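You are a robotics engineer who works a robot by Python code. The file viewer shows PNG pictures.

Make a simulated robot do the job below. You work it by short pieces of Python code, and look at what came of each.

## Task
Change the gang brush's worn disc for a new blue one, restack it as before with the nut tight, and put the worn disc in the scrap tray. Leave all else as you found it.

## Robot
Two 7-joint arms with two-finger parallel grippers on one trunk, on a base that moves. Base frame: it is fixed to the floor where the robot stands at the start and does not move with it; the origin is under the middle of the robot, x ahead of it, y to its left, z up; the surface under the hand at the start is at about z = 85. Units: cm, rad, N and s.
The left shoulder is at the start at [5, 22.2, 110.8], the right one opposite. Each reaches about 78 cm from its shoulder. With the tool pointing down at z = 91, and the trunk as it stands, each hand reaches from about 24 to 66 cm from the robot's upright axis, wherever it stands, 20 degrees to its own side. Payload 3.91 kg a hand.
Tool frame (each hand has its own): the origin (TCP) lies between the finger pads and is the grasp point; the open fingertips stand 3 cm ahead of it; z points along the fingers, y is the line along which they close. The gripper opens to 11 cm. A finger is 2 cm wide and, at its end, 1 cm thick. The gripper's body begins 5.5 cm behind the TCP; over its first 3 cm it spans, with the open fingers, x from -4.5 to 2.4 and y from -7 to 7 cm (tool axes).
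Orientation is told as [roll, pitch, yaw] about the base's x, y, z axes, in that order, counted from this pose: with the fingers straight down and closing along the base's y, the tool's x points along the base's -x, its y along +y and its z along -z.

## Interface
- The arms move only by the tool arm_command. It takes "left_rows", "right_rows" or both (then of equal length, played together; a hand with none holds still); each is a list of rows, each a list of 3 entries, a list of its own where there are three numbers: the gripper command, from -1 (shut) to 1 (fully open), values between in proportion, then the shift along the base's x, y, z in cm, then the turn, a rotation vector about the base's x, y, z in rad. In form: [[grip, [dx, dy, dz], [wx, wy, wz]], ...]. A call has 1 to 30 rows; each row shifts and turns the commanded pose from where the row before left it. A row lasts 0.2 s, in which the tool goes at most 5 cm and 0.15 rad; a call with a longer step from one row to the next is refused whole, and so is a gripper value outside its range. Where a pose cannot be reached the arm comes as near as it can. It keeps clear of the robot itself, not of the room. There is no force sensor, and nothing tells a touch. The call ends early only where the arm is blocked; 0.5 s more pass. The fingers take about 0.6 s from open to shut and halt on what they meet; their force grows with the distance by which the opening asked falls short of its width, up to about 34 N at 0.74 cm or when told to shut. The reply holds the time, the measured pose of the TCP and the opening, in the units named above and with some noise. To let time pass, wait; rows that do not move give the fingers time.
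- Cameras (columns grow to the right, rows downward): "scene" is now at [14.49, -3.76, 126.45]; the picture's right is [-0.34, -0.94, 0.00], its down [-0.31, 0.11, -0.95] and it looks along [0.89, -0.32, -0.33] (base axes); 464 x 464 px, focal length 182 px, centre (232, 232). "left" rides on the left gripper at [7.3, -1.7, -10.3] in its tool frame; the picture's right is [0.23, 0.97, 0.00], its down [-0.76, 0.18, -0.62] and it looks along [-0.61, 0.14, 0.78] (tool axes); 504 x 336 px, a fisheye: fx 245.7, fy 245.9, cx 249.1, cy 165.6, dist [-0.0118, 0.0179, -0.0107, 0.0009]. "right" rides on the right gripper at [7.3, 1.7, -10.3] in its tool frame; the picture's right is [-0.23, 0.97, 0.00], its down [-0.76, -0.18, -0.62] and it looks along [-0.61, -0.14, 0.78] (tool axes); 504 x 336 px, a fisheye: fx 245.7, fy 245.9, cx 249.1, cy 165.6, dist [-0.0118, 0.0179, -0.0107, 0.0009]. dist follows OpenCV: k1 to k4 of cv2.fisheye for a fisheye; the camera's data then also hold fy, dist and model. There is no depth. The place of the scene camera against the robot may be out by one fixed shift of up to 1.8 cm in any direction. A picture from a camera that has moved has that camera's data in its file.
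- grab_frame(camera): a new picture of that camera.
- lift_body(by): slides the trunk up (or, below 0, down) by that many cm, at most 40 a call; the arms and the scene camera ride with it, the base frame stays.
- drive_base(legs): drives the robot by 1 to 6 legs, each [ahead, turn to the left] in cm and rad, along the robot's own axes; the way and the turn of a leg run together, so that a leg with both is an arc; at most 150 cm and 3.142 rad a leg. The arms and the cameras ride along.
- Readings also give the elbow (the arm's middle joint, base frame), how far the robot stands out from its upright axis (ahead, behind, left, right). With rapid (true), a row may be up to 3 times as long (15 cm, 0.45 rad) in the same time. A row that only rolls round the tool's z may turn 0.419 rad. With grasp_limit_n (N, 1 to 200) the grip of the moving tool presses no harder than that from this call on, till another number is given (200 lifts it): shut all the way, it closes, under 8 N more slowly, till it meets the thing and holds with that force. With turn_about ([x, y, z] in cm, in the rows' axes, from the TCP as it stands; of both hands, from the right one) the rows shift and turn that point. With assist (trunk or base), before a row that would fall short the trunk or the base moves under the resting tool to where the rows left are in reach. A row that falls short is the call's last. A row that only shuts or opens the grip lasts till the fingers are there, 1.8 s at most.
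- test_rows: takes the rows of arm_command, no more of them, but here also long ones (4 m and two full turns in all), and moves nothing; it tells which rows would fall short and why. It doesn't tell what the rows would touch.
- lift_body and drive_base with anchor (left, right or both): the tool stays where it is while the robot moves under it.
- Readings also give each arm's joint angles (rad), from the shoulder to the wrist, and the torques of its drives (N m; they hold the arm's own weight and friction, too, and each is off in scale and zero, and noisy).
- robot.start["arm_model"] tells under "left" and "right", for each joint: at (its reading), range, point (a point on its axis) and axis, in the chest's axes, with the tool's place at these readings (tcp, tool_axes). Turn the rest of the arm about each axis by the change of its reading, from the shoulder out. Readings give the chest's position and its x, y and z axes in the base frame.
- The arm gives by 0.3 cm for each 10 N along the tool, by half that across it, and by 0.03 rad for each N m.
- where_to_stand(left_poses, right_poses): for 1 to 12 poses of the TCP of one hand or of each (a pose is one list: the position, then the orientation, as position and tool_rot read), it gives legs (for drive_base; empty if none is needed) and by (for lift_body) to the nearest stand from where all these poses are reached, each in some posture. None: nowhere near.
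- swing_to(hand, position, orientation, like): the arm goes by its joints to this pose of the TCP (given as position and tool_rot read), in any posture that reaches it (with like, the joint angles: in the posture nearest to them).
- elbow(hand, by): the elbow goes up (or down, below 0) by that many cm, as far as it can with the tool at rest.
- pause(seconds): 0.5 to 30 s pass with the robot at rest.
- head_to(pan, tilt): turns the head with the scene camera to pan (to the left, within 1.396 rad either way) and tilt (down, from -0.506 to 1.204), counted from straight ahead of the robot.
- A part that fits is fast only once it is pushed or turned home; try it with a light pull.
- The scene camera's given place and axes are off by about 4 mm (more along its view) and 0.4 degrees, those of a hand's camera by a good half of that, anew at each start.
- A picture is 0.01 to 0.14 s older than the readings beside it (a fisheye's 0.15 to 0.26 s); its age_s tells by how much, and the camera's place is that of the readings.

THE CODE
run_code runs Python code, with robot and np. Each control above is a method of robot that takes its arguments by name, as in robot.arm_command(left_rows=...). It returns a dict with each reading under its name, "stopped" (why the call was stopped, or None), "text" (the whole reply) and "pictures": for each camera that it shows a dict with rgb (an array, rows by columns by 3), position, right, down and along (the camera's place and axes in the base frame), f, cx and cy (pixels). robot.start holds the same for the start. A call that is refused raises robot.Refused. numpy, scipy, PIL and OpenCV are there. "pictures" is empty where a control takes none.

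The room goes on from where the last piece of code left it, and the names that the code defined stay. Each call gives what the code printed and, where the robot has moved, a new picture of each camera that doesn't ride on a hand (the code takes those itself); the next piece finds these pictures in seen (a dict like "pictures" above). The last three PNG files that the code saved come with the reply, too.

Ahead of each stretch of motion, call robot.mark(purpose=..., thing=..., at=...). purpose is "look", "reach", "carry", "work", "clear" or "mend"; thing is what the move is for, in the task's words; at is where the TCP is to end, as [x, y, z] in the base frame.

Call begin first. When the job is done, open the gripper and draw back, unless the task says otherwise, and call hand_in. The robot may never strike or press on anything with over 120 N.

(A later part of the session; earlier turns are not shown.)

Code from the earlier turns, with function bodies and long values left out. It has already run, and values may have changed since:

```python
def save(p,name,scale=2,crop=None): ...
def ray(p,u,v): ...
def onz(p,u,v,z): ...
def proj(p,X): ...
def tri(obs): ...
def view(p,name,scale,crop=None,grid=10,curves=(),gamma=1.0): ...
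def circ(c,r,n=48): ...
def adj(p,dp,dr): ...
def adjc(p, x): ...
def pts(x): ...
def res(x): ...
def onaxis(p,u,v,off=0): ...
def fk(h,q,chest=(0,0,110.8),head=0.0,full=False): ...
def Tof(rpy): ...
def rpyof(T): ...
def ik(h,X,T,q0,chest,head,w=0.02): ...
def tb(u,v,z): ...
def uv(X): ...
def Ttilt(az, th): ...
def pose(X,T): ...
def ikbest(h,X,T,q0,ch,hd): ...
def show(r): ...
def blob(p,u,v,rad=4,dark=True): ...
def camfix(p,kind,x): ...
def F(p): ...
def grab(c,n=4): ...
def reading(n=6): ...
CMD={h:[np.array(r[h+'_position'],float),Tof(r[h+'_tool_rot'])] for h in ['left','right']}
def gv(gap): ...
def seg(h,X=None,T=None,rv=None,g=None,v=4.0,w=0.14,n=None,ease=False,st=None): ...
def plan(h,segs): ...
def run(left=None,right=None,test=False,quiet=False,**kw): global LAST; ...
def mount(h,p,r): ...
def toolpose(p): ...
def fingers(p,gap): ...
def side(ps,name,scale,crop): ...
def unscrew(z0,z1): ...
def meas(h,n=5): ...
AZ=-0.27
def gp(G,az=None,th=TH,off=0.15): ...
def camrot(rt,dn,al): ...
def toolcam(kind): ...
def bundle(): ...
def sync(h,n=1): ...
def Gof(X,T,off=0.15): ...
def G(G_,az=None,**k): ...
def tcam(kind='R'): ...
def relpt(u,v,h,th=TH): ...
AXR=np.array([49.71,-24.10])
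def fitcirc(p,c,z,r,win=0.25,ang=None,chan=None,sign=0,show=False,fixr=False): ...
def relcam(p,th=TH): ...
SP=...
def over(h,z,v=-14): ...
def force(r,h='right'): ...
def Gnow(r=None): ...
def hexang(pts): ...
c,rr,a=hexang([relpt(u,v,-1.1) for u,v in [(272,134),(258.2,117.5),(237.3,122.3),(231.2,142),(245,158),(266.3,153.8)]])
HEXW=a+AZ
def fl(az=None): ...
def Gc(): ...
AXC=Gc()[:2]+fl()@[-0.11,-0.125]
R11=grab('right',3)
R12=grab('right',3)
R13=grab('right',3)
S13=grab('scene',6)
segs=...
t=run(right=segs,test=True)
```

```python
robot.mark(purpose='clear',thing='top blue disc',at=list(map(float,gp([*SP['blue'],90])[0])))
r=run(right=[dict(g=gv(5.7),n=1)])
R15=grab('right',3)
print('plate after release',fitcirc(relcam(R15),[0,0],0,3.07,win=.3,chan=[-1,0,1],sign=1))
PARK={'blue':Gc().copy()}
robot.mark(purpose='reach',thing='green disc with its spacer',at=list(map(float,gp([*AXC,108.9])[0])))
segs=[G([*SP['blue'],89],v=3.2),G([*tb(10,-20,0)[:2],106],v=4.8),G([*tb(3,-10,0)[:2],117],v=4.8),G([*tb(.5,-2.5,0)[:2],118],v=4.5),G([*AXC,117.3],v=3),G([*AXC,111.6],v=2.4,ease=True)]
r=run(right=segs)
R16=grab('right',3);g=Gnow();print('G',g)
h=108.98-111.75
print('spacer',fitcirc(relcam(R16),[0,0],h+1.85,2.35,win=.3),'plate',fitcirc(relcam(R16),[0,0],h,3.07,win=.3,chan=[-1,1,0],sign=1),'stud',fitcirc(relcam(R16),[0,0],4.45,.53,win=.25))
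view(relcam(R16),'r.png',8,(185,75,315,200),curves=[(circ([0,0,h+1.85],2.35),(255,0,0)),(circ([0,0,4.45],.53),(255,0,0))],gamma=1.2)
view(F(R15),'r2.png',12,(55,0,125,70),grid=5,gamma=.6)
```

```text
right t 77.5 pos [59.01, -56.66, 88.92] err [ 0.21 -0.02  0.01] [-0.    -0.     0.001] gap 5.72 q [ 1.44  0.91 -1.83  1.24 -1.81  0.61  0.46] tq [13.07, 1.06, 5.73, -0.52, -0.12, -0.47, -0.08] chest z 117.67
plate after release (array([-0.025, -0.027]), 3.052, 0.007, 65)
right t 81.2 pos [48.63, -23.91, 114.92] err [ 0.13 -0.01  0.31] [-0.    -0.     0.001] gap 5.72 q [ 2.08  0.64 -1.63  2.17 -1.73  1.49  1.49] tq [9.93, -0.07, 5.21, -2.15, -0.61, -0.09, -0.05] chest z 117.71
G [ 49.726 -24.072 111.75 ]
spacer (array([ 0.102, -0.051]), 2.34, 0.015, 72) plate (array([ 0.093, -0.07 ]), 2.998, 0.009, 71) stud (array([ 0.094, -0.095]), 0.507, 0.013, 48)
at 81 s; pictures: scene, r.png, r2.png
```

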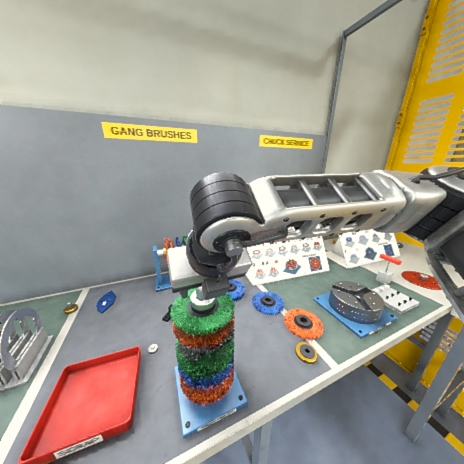

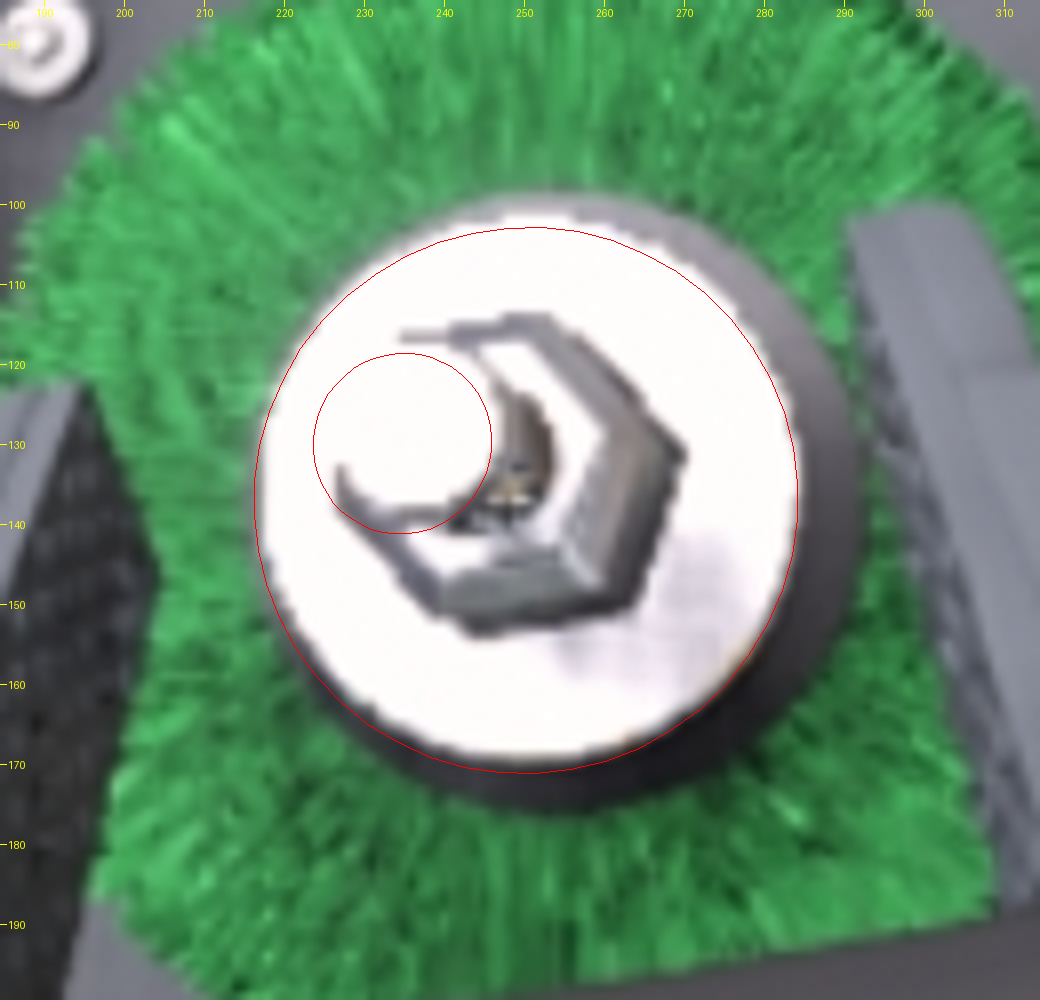

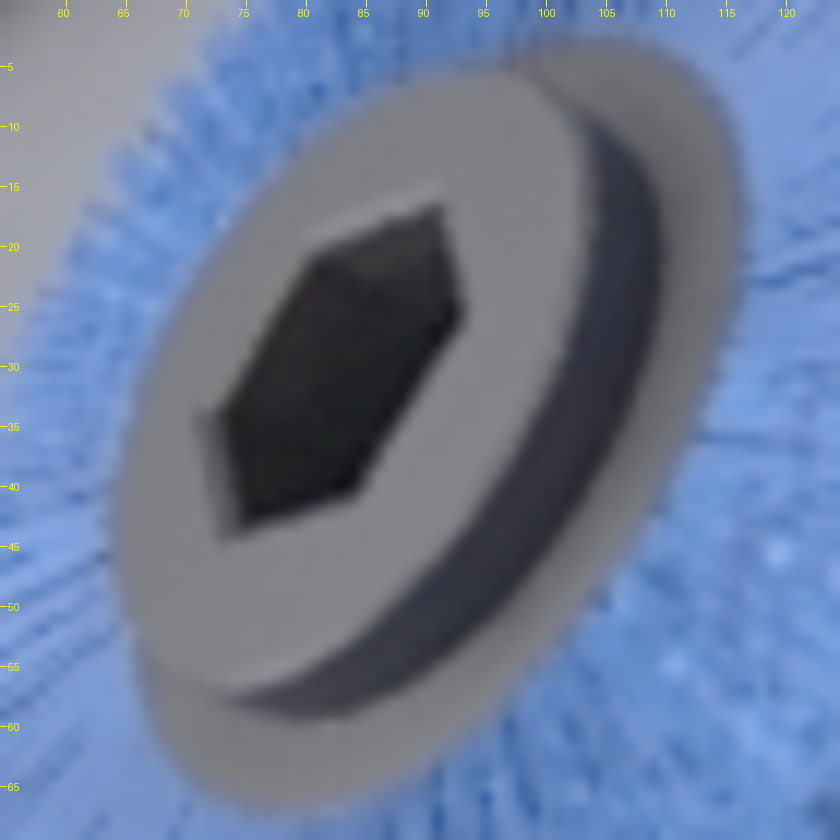

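```python
AXC2=Gc()[:2]+fl()@[0.08,-0.06];print(AXC2)
r=run(right=[G([*AXC2,108.85],v=1.0,ease=True)])
R17=grab('right',3);print('G',Gnow())
print('spacer',fitcirc(relcam(R17),[0,0],1.85,2.35,win=.25),'plate',fitcirc(relcam(R17),[0,0],0,3.05,win=.3,chan=[-1,1,0],sign=1),'stud',fitcirc(relcam(R17),[0,0],7.1,.53,win=.2))
view(relcam(R17),'r.png',7,(175,70,325,200),curves=[(circ([0,0,1.85],2.35),(255,0,0)),(circ([0,0,0],3.065),(255,0,0)),(circ([0,0,7.1],.53),(255,0,0))],gamma=1.0)
```

```text
[ 49.632 -24.27 ]
right t 82.3 pos [48.64, -24.02, 112.02] err [ 0.08 -0.05  0.16] [-0.    -0.     0.001] gap 5.72 q [ 2.02  0.65 -1.67  2.21 -1.81  1.46  1.53] tq [10.35, -0.01, 5.03, -1.68, -0.46, 0.03, -0.01] chest z 117.72
G [ 49.662 -24.326 108.959]
spacer (array([-0.035,  0.197]), 2.381, 0.012, 71) plate (array([-0.039,  0.172]), 3.046, 0.011, 66) stud (array([-0.004,  0.21 ]), 0.527, 0.009, 62)
at 82 s; pictures: scene, r.png
```

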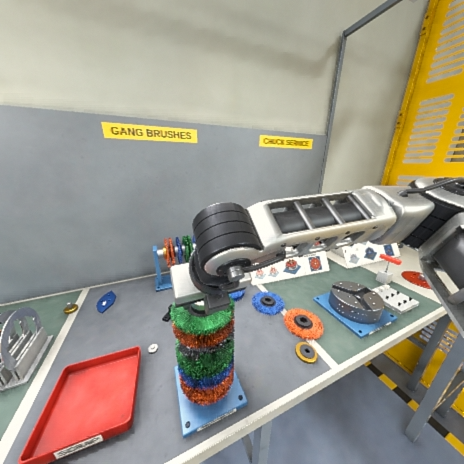

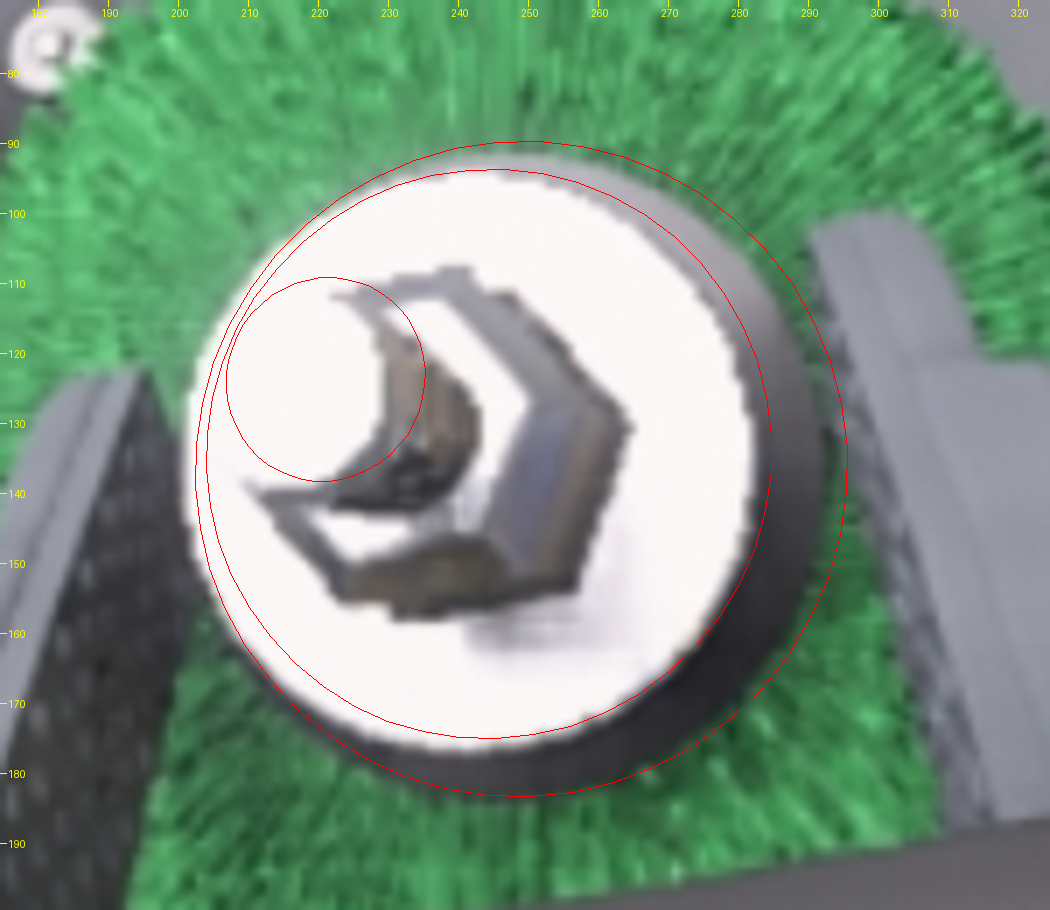

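```python
AXC2=Gc()[:2]+fl()@[-0.02,0.14]
r=run(right=[G([*AXC2,108.8],n=1),dict(g=-1,n=1)])
R18=grab('right',3);print('G',Gnow())
print('spacer',fitcirc(relcam(R18),[0,0],1.85,2.35,win=.25),'plate',fitcirc(relcam(R18),[0,0],0,3.05,win=.3,chan=[-1,1,0],sign=1),'stud',fitcirc(relcam(R18),[0,0],7.1,.53,win=.2))
if 4.5<r['right_finger_gap']<4.95:
    robot.mark(purpose='carry',thing='green disc with its spacer',at=list(map(float,gp([*SP['green'],85.9])[0])))
    r=run(right=[G([*AXC2,110],v=.6),G([*(AXC2+AXC)/2,118.4],v=1.5)])
    R19=grab('right',3);S19=grab('scene',6);print('G',Gnow())
    print('spacer',fitcirc(relcam(R19),[0,0],1.85,2.35,win=.25),'plate',fitcirc(relcam(R19),[0,0],0,3.05,win=.3,chan=[-1,1,0],sign=1))
    side([R18,R19],'r.png',5,(175,70,325,200))
    view(F(S19),'s.png',9,(150,220,260,345),grid=5,gamma=.7)
```

```text
right t 83.4 pos [48.58, -23.78, 112.07] err [-0.    0.05  0.26] [-0.002 -0.005 -0.   ] gap 4.74 q [ 2.02  0.64 -1.66  2.21 -1.82  1.47  1.54] tq [9.56, -0.61, 4.48, -1.97, -0.27, -0.07, -0.08] chest z 117.71
G [ 49.735 -24.016 108.983]
spacer (array([0.013, 0.01 ]), 2.401, 0.017, 72) plate (array([-0.003, -0.014]), 3.073, 0.01, 48) stud (array([0.108, 0.015]), 0.539, 0.012, 61)
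right t 85.4 pos [48.8, -23.84, 121.49] err [0.26 0.02 0.08] [-0.003 -0.002  0.002] gap 4.74 q [ 2.17  0.62 -1.53  2.04 -1.58  1.57  1.37] tq [10.99, -1.08, 5.63, -3.67, -0.6, -0.03, -0.04] chest z 117.74
G [ 49.812 -24.092 118.461]
spacer (array([0.014, 0.012]), 2.406, 0.013, 72) plate (array([-0.003, -0.016]), 3.072, 0.008, 48)
at 85 s; pictures: scene, r.png, s.png
```

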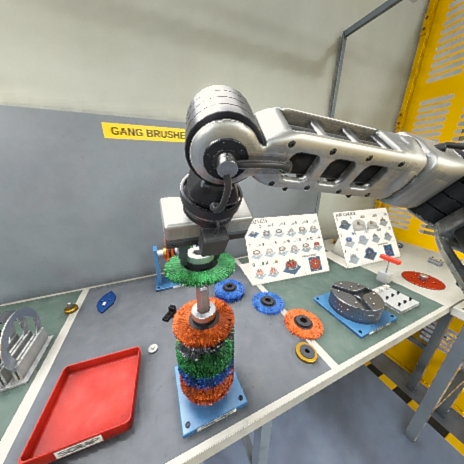

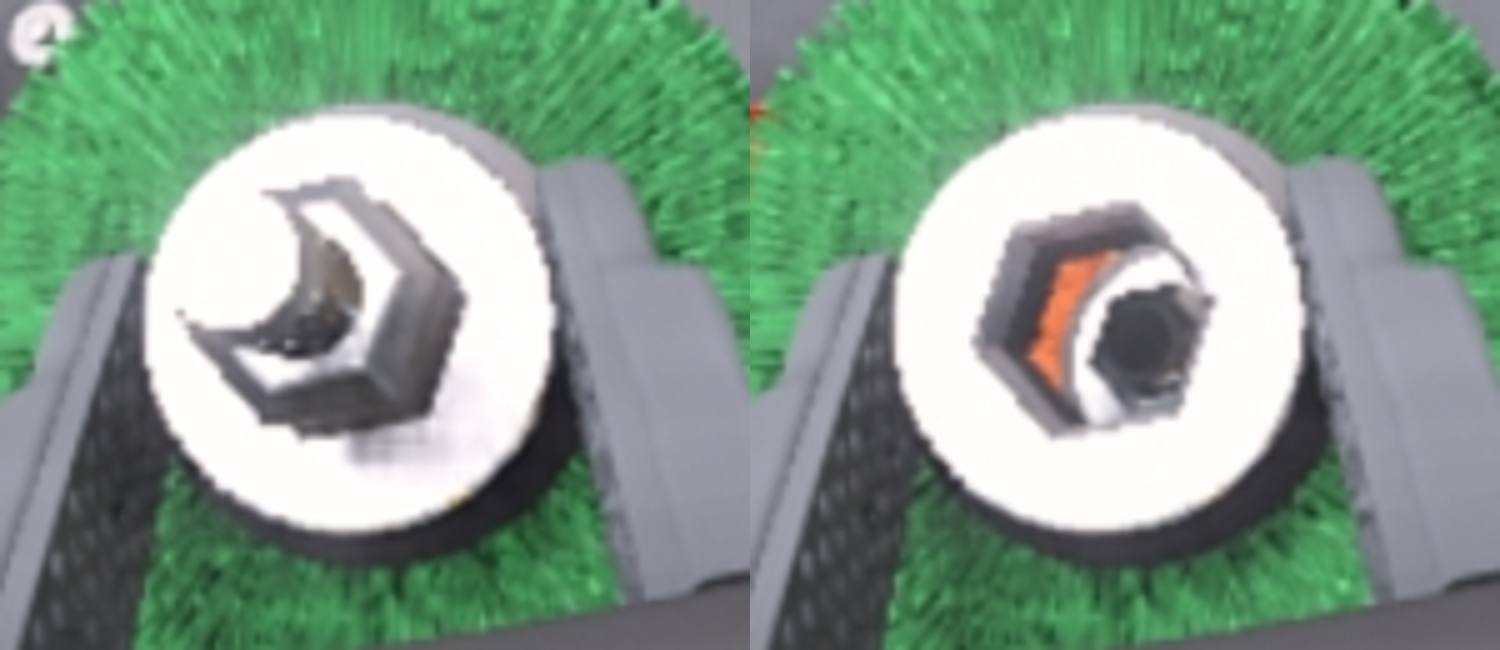

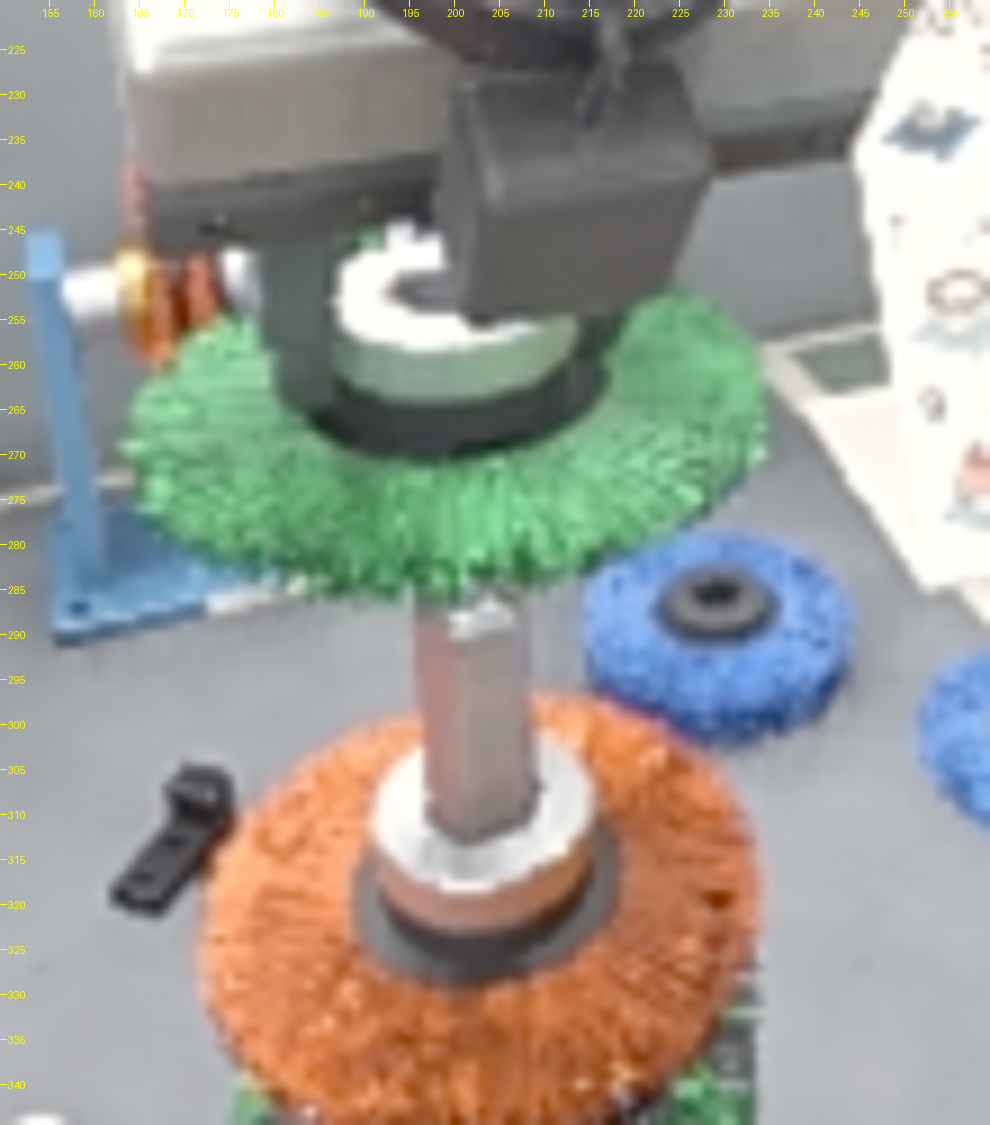

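```python
def rel(p,col,h=0,sp=True):
    ch={'blue':[-1,0,1],'green':[-1,1,0],'orange':[1,0,-1]}[col];q=relcam(p)
    a=fitcirc(q,[0,0],h,3.06,win=.45,chan=ch,sign=1);a=fitcirc(q,a[0],h,a[1],win=.25,chan=ch,sign=1)
    b=fitcirc(q,a[0],h+(1.85 if sp else .62),2.38,win=.22)
    print(col,'plate',a,'top',b);return a,b
segs=[G([*tb(3,-12,0)[:2],117.8],v=4),G([*tb(9,-17,0)[:2],107],v=4.6),G([*SP['green'],91],v=4.6),G([*SP['green'],86.9],v=2.5),G([*SP['green'],85.85],v=.6)]
r=run(right=segs)
R20=grab('right',3);print('G',Gnow());rel(R20,'green')
robot.mark(purpose='clear',thing='green disc with its spacer',at=list(map(float,gp([*SP['green'],90])[0])))
r=run(right=[dict(g=gv(5.8),n=1)])
R21=grab('right',3);rel(R21,'green');PARK['green']=Gc().copy()
robot.mark(purpose='reach',thing='orange disc with its spacer',at=list(map(float,gp([*AXC,105.9])[0])))
segs=[G([*SP['green'],89.5],v=3.7),G([*tb(7,-16,0)[:2],106],v=4.8),G([*tb(2.5,-9,0)[:2],117],v=4.8),G([*tb(.5,-2.5,0)[:2],118],v=4.5),G([*AXC,117.3],v=3),G([*(AXC+[.03,.05]),108.6],v=2.6,ease=True)]
r=run(right=segs)
R22=grab('right',3);print('G',Gnow());a,b=rel(R22,'orange',-2.7)
view(relcam(R21),'r2.png',2,grid=20)
view(relcam(R22),'r.png',6,(165,60,335,210),curves=[(circ([0,0,-2.7+1.85],2.38),(255,0,0)),(circ([0,0,7.4],.53),(255,0,0))],gamma=1.2)
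```

```text
right t 88.7 pos [55.01, -43.79, 88.91] err [ 0.09 -0.1   0.05] [-0.003 -0.002 -0.   ] gap 4.74 q [ 1.44  0.95 -1.87  1.76 -2.35  0.82  1.14] tq [12.43, 0.5, 6.47, 0.75, -0.49, -0.23, -0.1] chest z 118.05
G [ 56.02  -43.999  85.893]
green plate (array([-0.001, -0.007]), 3.075, 0.01, 48) top (array([0.026, 0.005]), 2.405, 0.011, 72)
right t 89.3 pos [55.04, -43.76, 88.93] err [ 0.12 -0.07  0.07] [-0.002 -0.003  0.001] gap 5.82 q [ 1.44  0.95 -1.87  1.76 -2.34  0.82  1.14] tq [11.44, 1.05, 5.61, 0.5, -0.31, -0.23, -0.11] chest z 118.06
green plate (array([-0.028, -0.032]), 3.068, 0.008, 58) top (array([-0.006, -0.009]), 2.399, 0.009, 72)
right t 93.0 pos [48.75, -23.95, 111.78] err [ 0.22 -0.1   0.17] [-0.002 -0.003  0.001] gap 5.82 q [ 2.01  0.65 -1.67  2.21 -1.82  1.47  1.54] tq [9.84, 0.03, 5.15, -2.3, -0.59, -0.09, -0.13] chest z 117.96
G [ 49.769 -24.136 108.667]
orange plate (array([ 0.025, -0.017]), 3.048, 0.008, 63) top (array([0.043, 0.012]), 2.393, 0.018, 62)
at 93 s; pictures: scene, r2.png, r.png
```

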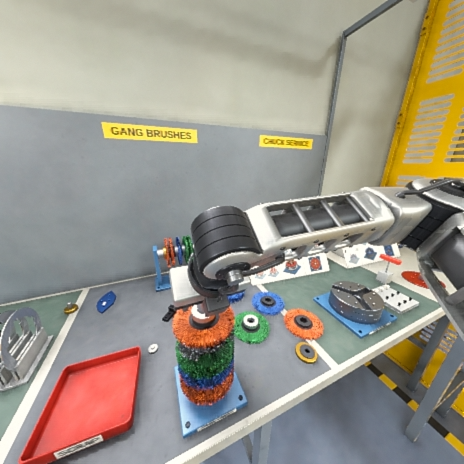

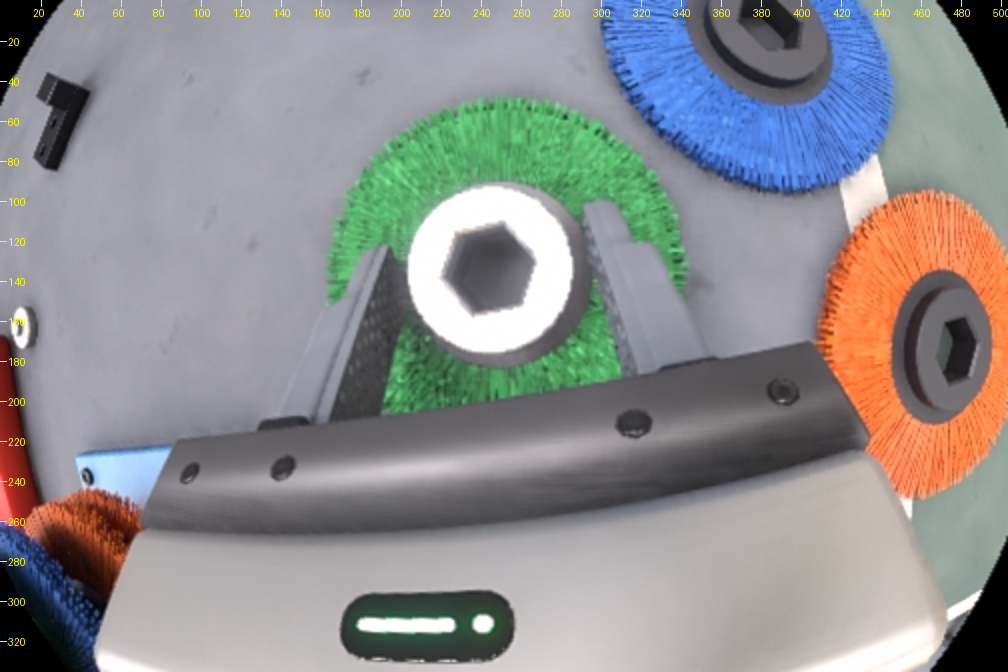

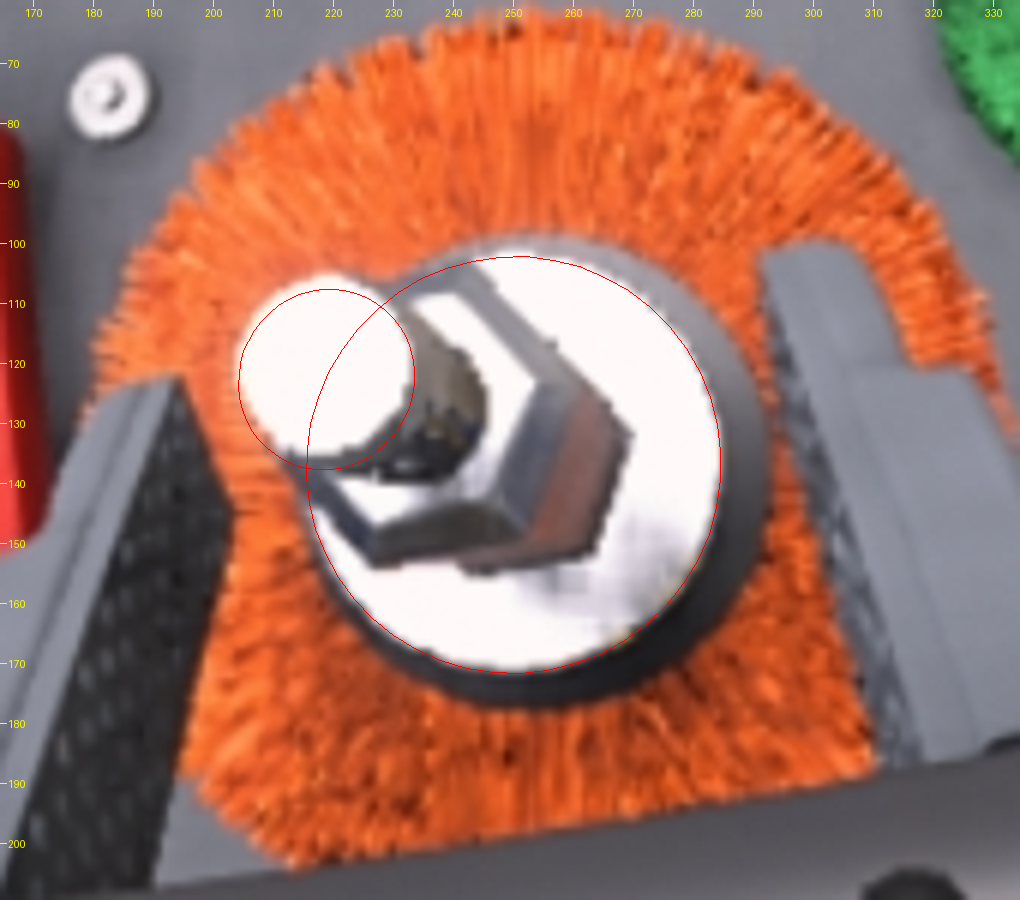

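```python
A3=Gc()[:2]+fl()@[0.02,0.07]
r=run(right=[G([*A3,105.8],v=1.0,ease=True)])
R23=grab('right',3);print('G',Gnow());a,b=rel(R23,'orange',0)
if np.abs(a[0]).max()<0.2 and a[1]>3.03:
    r=run(right=[dict(g=-1,n=1)])
    R24=grab('right',3);print('G',Gnow());rel(R24,'orange')
    if 4.5<r['right_finger_gap']<4.95:
        robot.mark(purpose='carry',thing='orange disc with its spacer',at=list(map(float,gp([*SP['orange'],85.9])[0])))
        r=run(right=[G([*A3,107],v=.6),G([*AXC,118.4],v=1.6)])
        R25=grab('right',3);S25=grab('scene',6);print('G',Gnow());rel(R25,'orange')
        side([R24,R25],'r.png',5,(175,70,325,200))
        view(F(S25),'s.png',8,(150,220,260,365),grid=5,gamma=.7)
```

```text
right t 94.0 pos [48.61, -23.69, 108.98] err [0.04 0.09 0.17] [-0.002 -0.003  0.001] gap 5.82 q [ 1.96  0.64 -1.71  2.24 -1.91  1.44  1.59] tq [10.15, -0.06, 5.23, -1.71, -0.47, 0.02, -0.04] chest z 117.96
G [ 49.702 -23.945 105.894]
orange plate (array([ 0.045, -0.071]), 3.045, 0.008, 51) top (array([ 0.059, -0.033]), 2.384, 0.013, 67)
right t 95.0 pos [48.57, -23.73, 108.99] err [0.   0.05 0.18] [-0.002 -0.003  0.001] gap 4.73 q [ 1.96  0.64 -1.71  2.24 -1.91  1.44  1.59] tq [10.18, -0.8, 4.88, -1.87, -0.48, 0.02, -0.05] chest z 117.96
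G [ 49.739 -23.979 105.923]
orange plate (array([ 0.061, -0.03 ]), 3.077, 0.011, 39) top (array([0.094, 0.035]), 2.409, 0.016, 65)
right t 97.5 pos [48.67, -24.01, 121.54] err [ 0.17 -0.11  0.13] [-0.002 -0.003  0.001] gap 4.73 q [ 2.16  0.62 -1.52  2.04 -1.58  1.58  1.37] tq [11.0, -0.3, 5.31, -3.24, -0.69, -0.13, -0.06] chest z 117.91
G [ 49.78  -24.257 118.453]
orange plate (array([ 0.063, -0.019]), 3.074, 0.008, 49) top (array([0.083, 0.018]), 2.405, 0.013, 72)
at 97 s; pictures: scene, r.png, s.png
```

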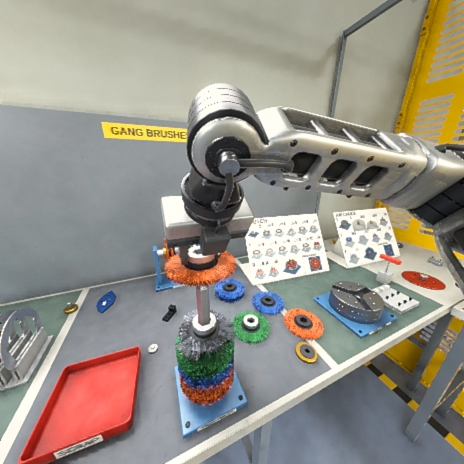

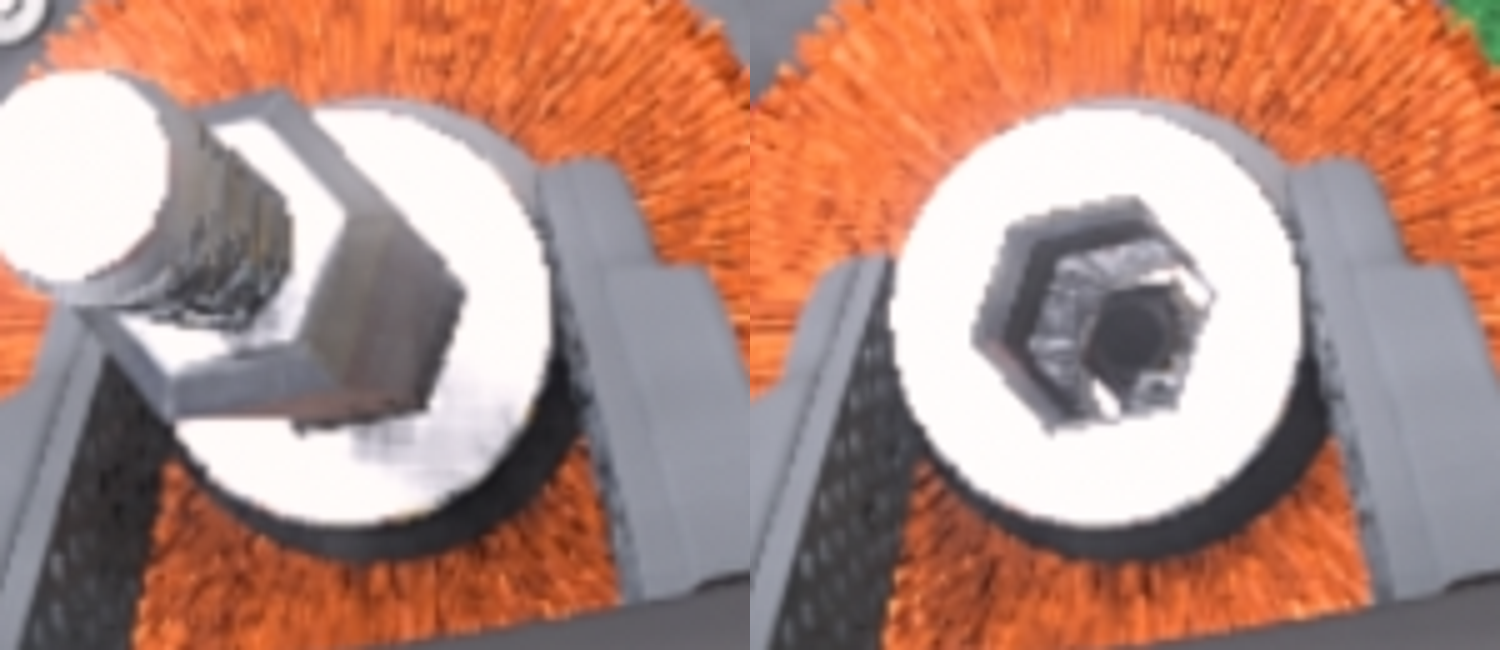

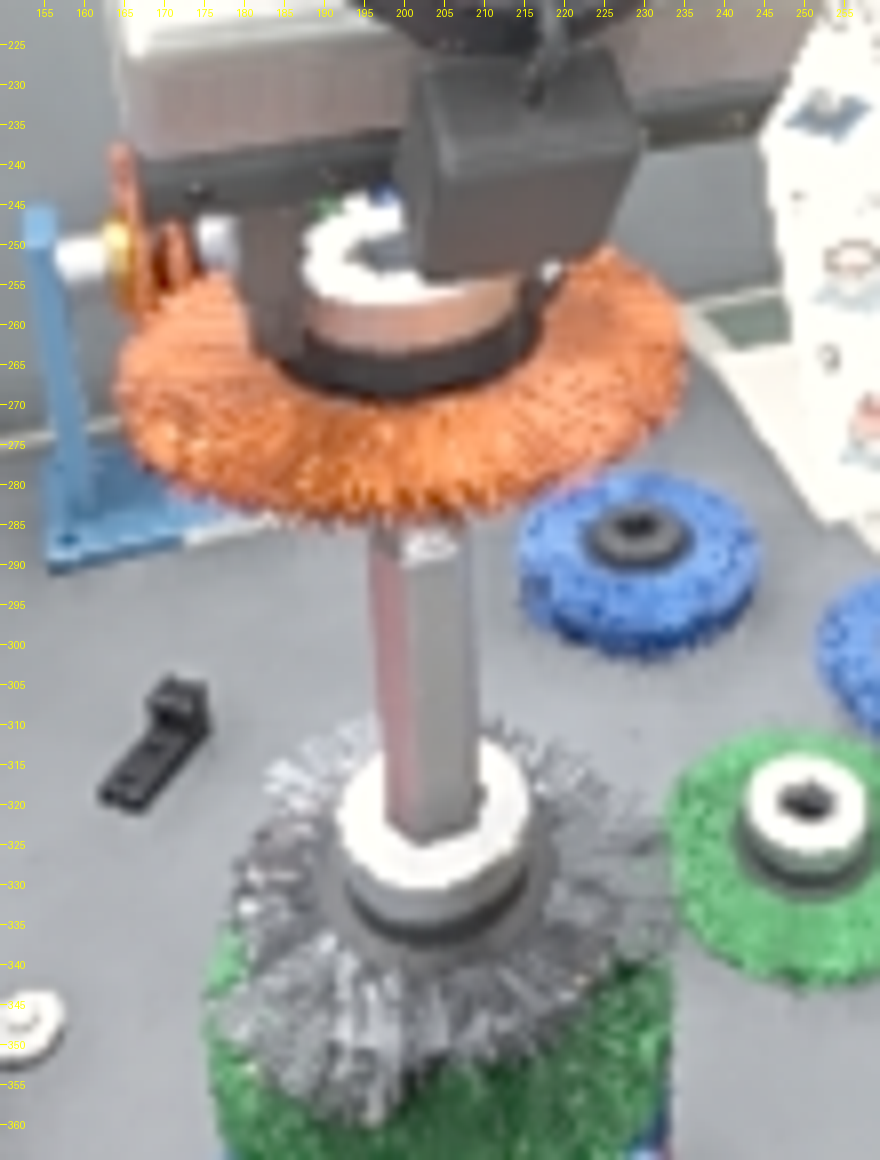

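```python
segs=[G([*tb(-.5,-12.5,0)[:2],117.8],v=4.2),G([*tb(-1.5,-17,0)[:2],108],v=4.6),G([*SP['orange'],91],v=4.6),G([*SP['orange'],86.9],v=2.5),G([*SP['orange'],85.85],v=.6)]
t=run(right=segs,test=True);assert 'every row' in t['text']
r=run(right=segs)
R26=grab('right',3);print('G',Gnow());rel(R26,'orange')
robot.mark(purpose='clear',thing='orange disc with its spacer',at=list(map(float,gp([*SP['orange'],90])[0])))
r=run(right=[dict(g=gv(5.8),n=1)])
R27=grab('right',3);rel(R27,'orange');PARK['orange']=Gc().copy()
robot.mark(purpose='reach',thing='spacer on the worn disc',at=list(map(float,gp([*AXC,103.7])[0])))
segs=[G([*SP['orange'],89.5],v=3.7),G([*tb(-1.5,-16,0)[:2],106],v=4.8),G([*tb(-.5,-9,0)[:2],117],v=4.8),G([*tb(0,-2.5,0)[:2],118],v=4.5),G([*AXC,117.3],v=3),G([*(AXC+[.05,.06]),105.6],v=2.6,ease=True)]
r=run(right=segs)
R28=grab('right',3);print('G',Gnow())
print('spacer',fitcirc(relcam(R28),[0,0],-.95,2.39,win=.3,ang=np.radians(np.arange(100,380,4))))
view(relcam(R27),'r2.png',2,grid=20)
view(relcam(R28),'r.png',5,(135,40,355,220),curves=[(circ([0,0,-.95],2.39),(255,0,0)),(circ([0,0,10.4],.53),(255,0,0))],gamma=1.2)
p=F(R15);c,rr,a=hexang([onz(p,u,v,88.35)[:2] for u,v in [(91.5,15.3),(93.3,25.7),(84.3,41),(73,45),(70.5,33),(80,18.8)]]);print('new disc',c,rr,np.degrees(a),'shaft',np.degrees(HEXW))
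print(fitcirc(p,c,87.68,3.06,win=.4,chan=[-1,0,1],sign=1,ang=np.radians(np.arange(130,330,4))))
```

```text
15 rows: every row is in reach
right t 100.8 pos [42.57, -40.06, 88.94] err [ 0.13 -0.02  0.08] [-0.002 -0.003  0.001] gap 4.73 q [ 1.46  1.25 -2.    2.26 -2.63  0.96  1.38] tq [7.79, 0.36, 5.43, 1.36, -0.61, -0.18, -0.06] chest z 117.69
G [ 43.583 -40.329  85.882]
orange plate (array([ 0.077, -0.014]), 3.072, 0.008, 49) top (array([0.09 , 0.011]), 2.403, 0.012, 72)
right t 101.4 pos [42.58, -40.04, 88.96] err [ 0.14 -0.    0.1 ] [-0.002 -0.003  0.001] gap 5.83 q [ 1.46  1.25 -2.    2.26 -2.63  0.96  1.38] tq [7.32, 0.97, 4.79, 1.7, -0.4, -0.08, -0.08] chest z 117.69
orange plate (array([ 0.035, -0.026]), 3.059, 0.011, 64) top (array([ 0.051, -0.001]), 2.396, 0.012, 72)
right t 105.2 pos [48.7, -23.9, 108.63] err [ 0.15 -0.06  0.02] [-0.002 -0.003  0.001] gap 5.83 q [ 1.96  0.64 -1.72  2.24 -1.92  1.43  1.59] tq [10.31, -0.75, 5.17, -1.81, -0.5, 0.02, -0.06] chest z 117.81
G [ 49.741 -24.167 105.545]
spacer (array([0.006, 0.091]), 2.409, 0.011, 67)
new disc [ 73.961 -49.077] 1.4154890509365206 -0.12543142802060483 shaft -44.19706597606252
(array([ 73.659, -49.249]), 2.996, 0.004, 50)
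at 105 s; pictures: scene, r2.png, r.png
```

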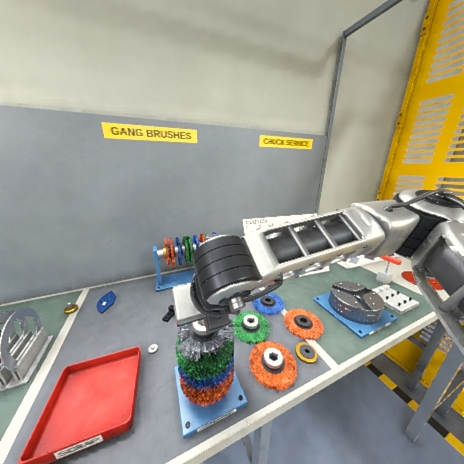

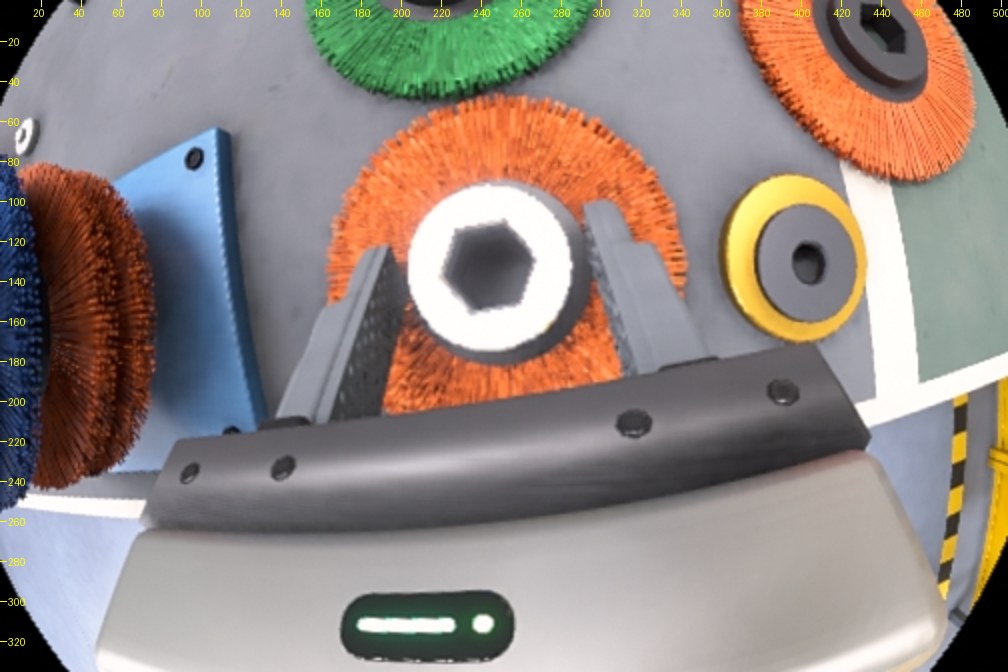

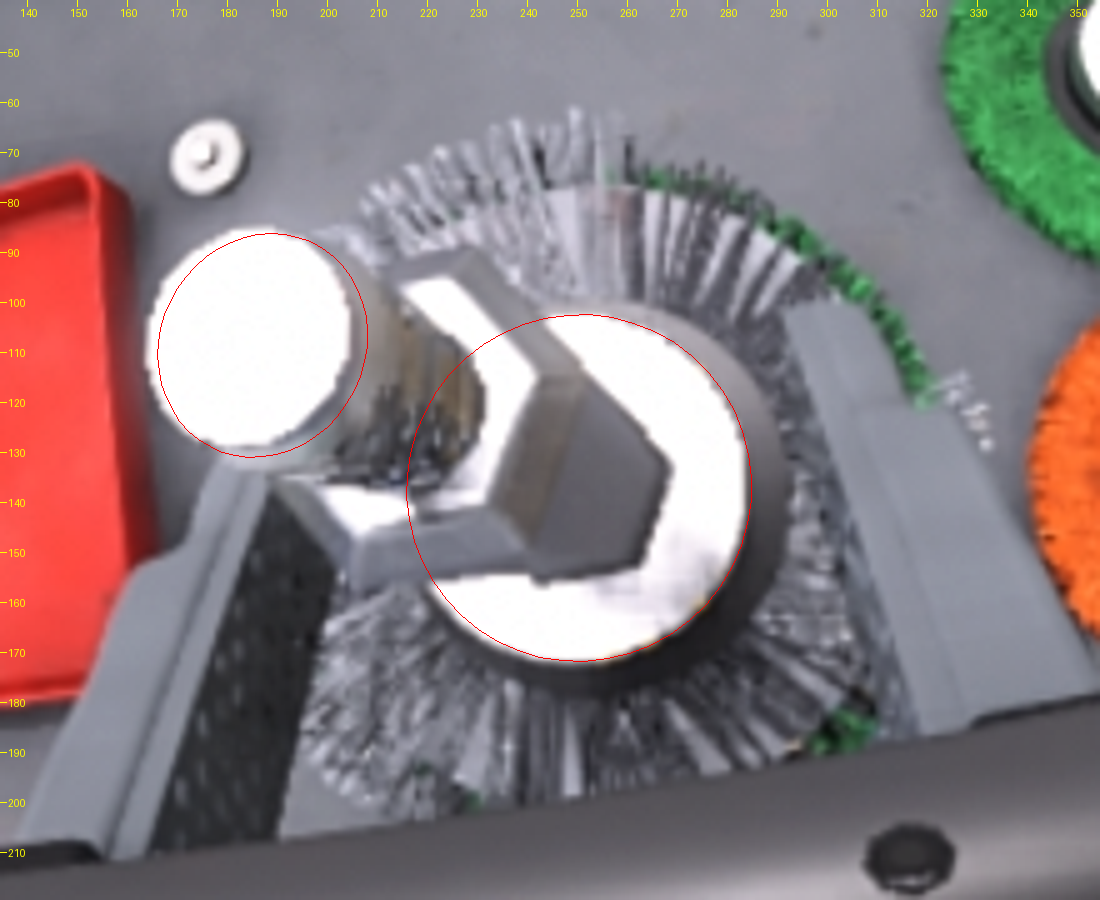

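```python
A4=Gc()[:2]+fl()@[0.02,0.12]
r=run(right=[G([*A4,103.8],v=1.0,ease=True)])
R29=grab('right',3);print('G',Gnow())
ANG=np.radians(np.arange(110,380,4))
a=fitcirc(relcam(R29),[0,0],.9,2.39,win=.3,ang=ANG);print('spacer',a)
if np.abs(a[0]).max()<0.2:
    r=run(right=[dict(g=-1,n=1)])
    R30=grab('right',3);print('G',Gnow(),fitcirc(relcam(R30),[0,0],.9,2.39,win=.3,ang=ANG))
    if 4.5<r['right_finger_gap']<4.95:
        robot.mark(purpose='carry',thing='spacer, onto the new blue disc',at=list(map(float,gp([73.7,-49.2,88.6],-.548)[0])))
        r=run(right=[G([*A4,105],v=.6),G([*AXC,117.7],v=1.7)])
        R31=grab('right',3);S31=grab('scene',6);print('G',Gnow(),fitcirc(relcam(R31),[0,0],.9,2.39,win=.3))
        side([R30,R31],'r.png',4,(155,60,335,210))
        view(F(S31),'s.png',8,(150,220,260,365),grid=5,gamma=.7)
```

```text
right t 106.1 pos [48.77, -23.85, 106.93] err [ 0.17 -0.13  0.12] [-0.002 -0.003  0.001] gap 5.83 q [ 1.92  0.64 -1.75  2.25 -1.98  1.42  1.62] tq [10.13, -0.76, 5.29, -1.53, -0.6, -0.01, -0.03] chest z 117.81
G [ 49.818 -24.087 103.901]
spacer (array([-0.051, -0.142]), 2.372, 0.013, 63)
right t 107.1 pos [48.76, -23.9, 106.93] err [ 0.16 -0.18  0.12] [-0.005 -0.005 -0.004] gap 4.7 q [ 1.92  0.63 -1.75  2.25 -1.98  1.43  1.62] tq [10.5, -1.65, 5.52, -0.65, -0.41, -0.6, -0.05] chest z 117.81
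G [ 49.887 -24.061 103.861] (array([-0.066,  0.029]), 2.413, 0.012, 63)
right t 109.5 pos [48.55, -24.06, 120.99] err [ 0.05 -0.16  0.28] [-0.004 -0.003 -0.001] gap 4.7 q [ 2.15  0.63 -1.52  2.05 -1.59  1.58  1.38] tq [10.19, 0.07, 5.17, -2.75, -0.69, -0.12, -0.04] chest z 117.76
G [ 49.702 -24.217 117.881] (array([-0.059,  0.012]), 2.399, 0.014, 72)
at 110 s; pictures: scene, r.png, s.png
```

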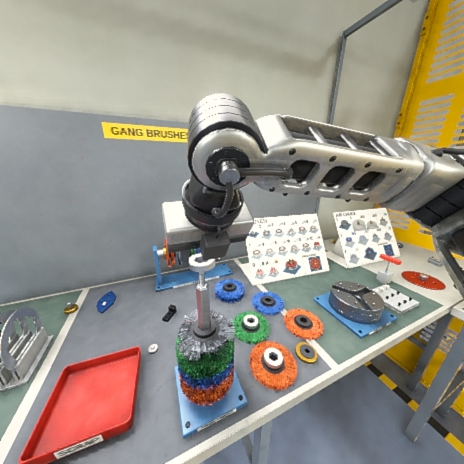

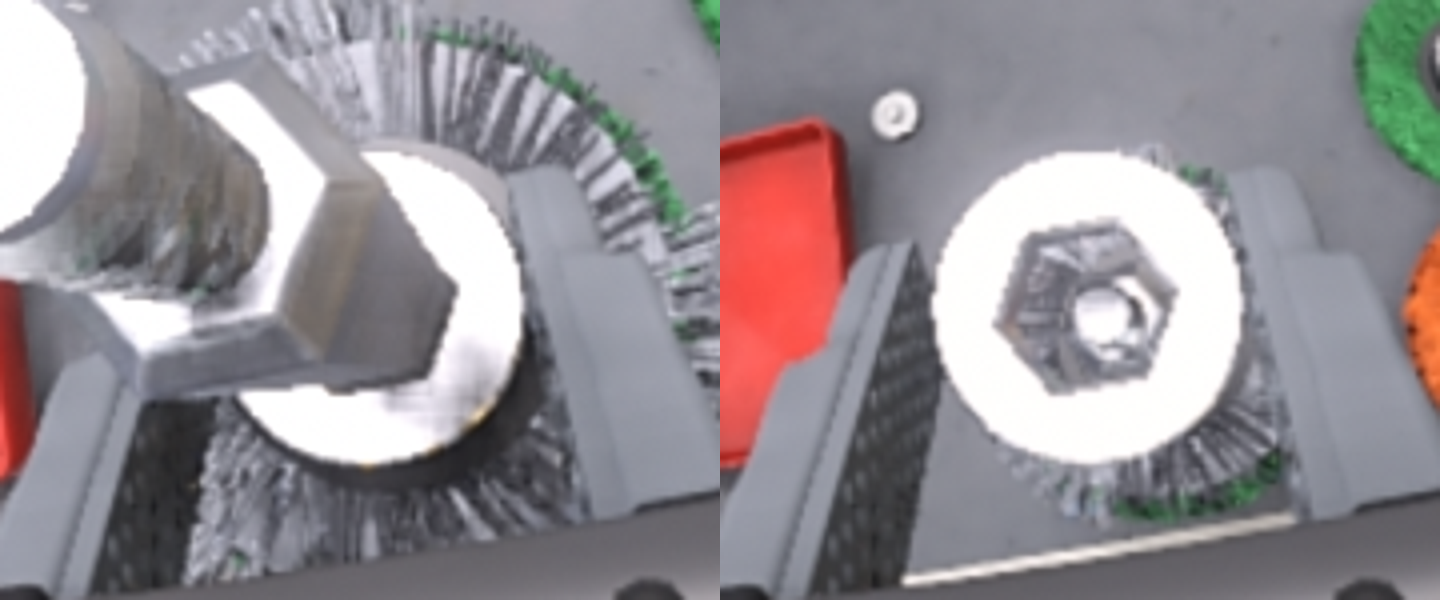

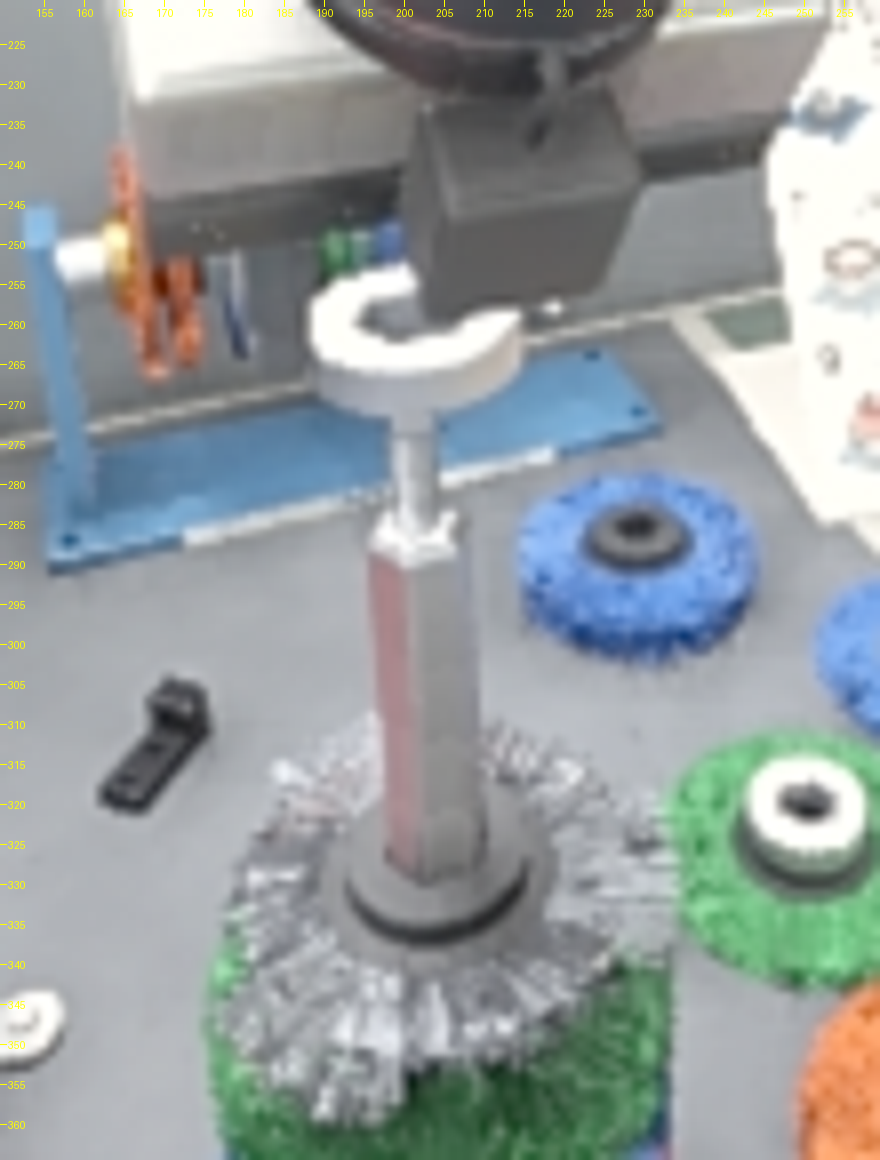

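```python
AZN=-0.548;NB=np.array([73.65,-49.2])
segs=[G([*tb(4,-5,0)[:2],117.5],az=-.33,v=4),G([*tb(16,-13,0)[:2],107],az=-.47,v=4.6),G([*(NB+fl(AZN)@[-6.0,0]),92.5],az=AZN,v=4.6,ease=True)]
t=run(right=segs+[G([*NB,87.5],az=AZN)],test=True);assert 'every row' in t['text']
r=run(right=segs)
R32=grab('right',4);print('G',Gnow())
q=relcam(R32);h=87.7-92.5
a=fitcirc(q,[6,0],h,3.06,win=.6,chan=[-1,0,1],sign=1);a=fitcirc(q,a[0],h,a[1],win=.25,chan=[-1,0,1],sign=1);print(a,fitcirc(q,[0,0],.9,2.39,win=.3))
view(q,'r.png',8,(185,30,315,180),grid=5,curves=[(circ([*a[0],h],a[1]),(255,0,0))],gamma=.8)
```

```text
13 rows: every row is in reach
right t 112.2 pos [67.68, -45.56, 95.6] err [ 0.1  -0.06  0.09] [-0.002  0.001  0.005] gap 4.7 q [ 1.55  0.54 -1.8   1.16 -2.05  0.97  1.06] tq [16.33, 0.81, 5.08, -0.6, -0.48, -0.29, -0.02] chest z 118.09
G [ 68.65  -46.053  92.627]
(array([5.962, 0.233]), 3.027, 0.007, 59) (array([-0.059,  0.01 ]), 2.402, 0.013, 72)
at 112 s; pictures: scene, r.png
```

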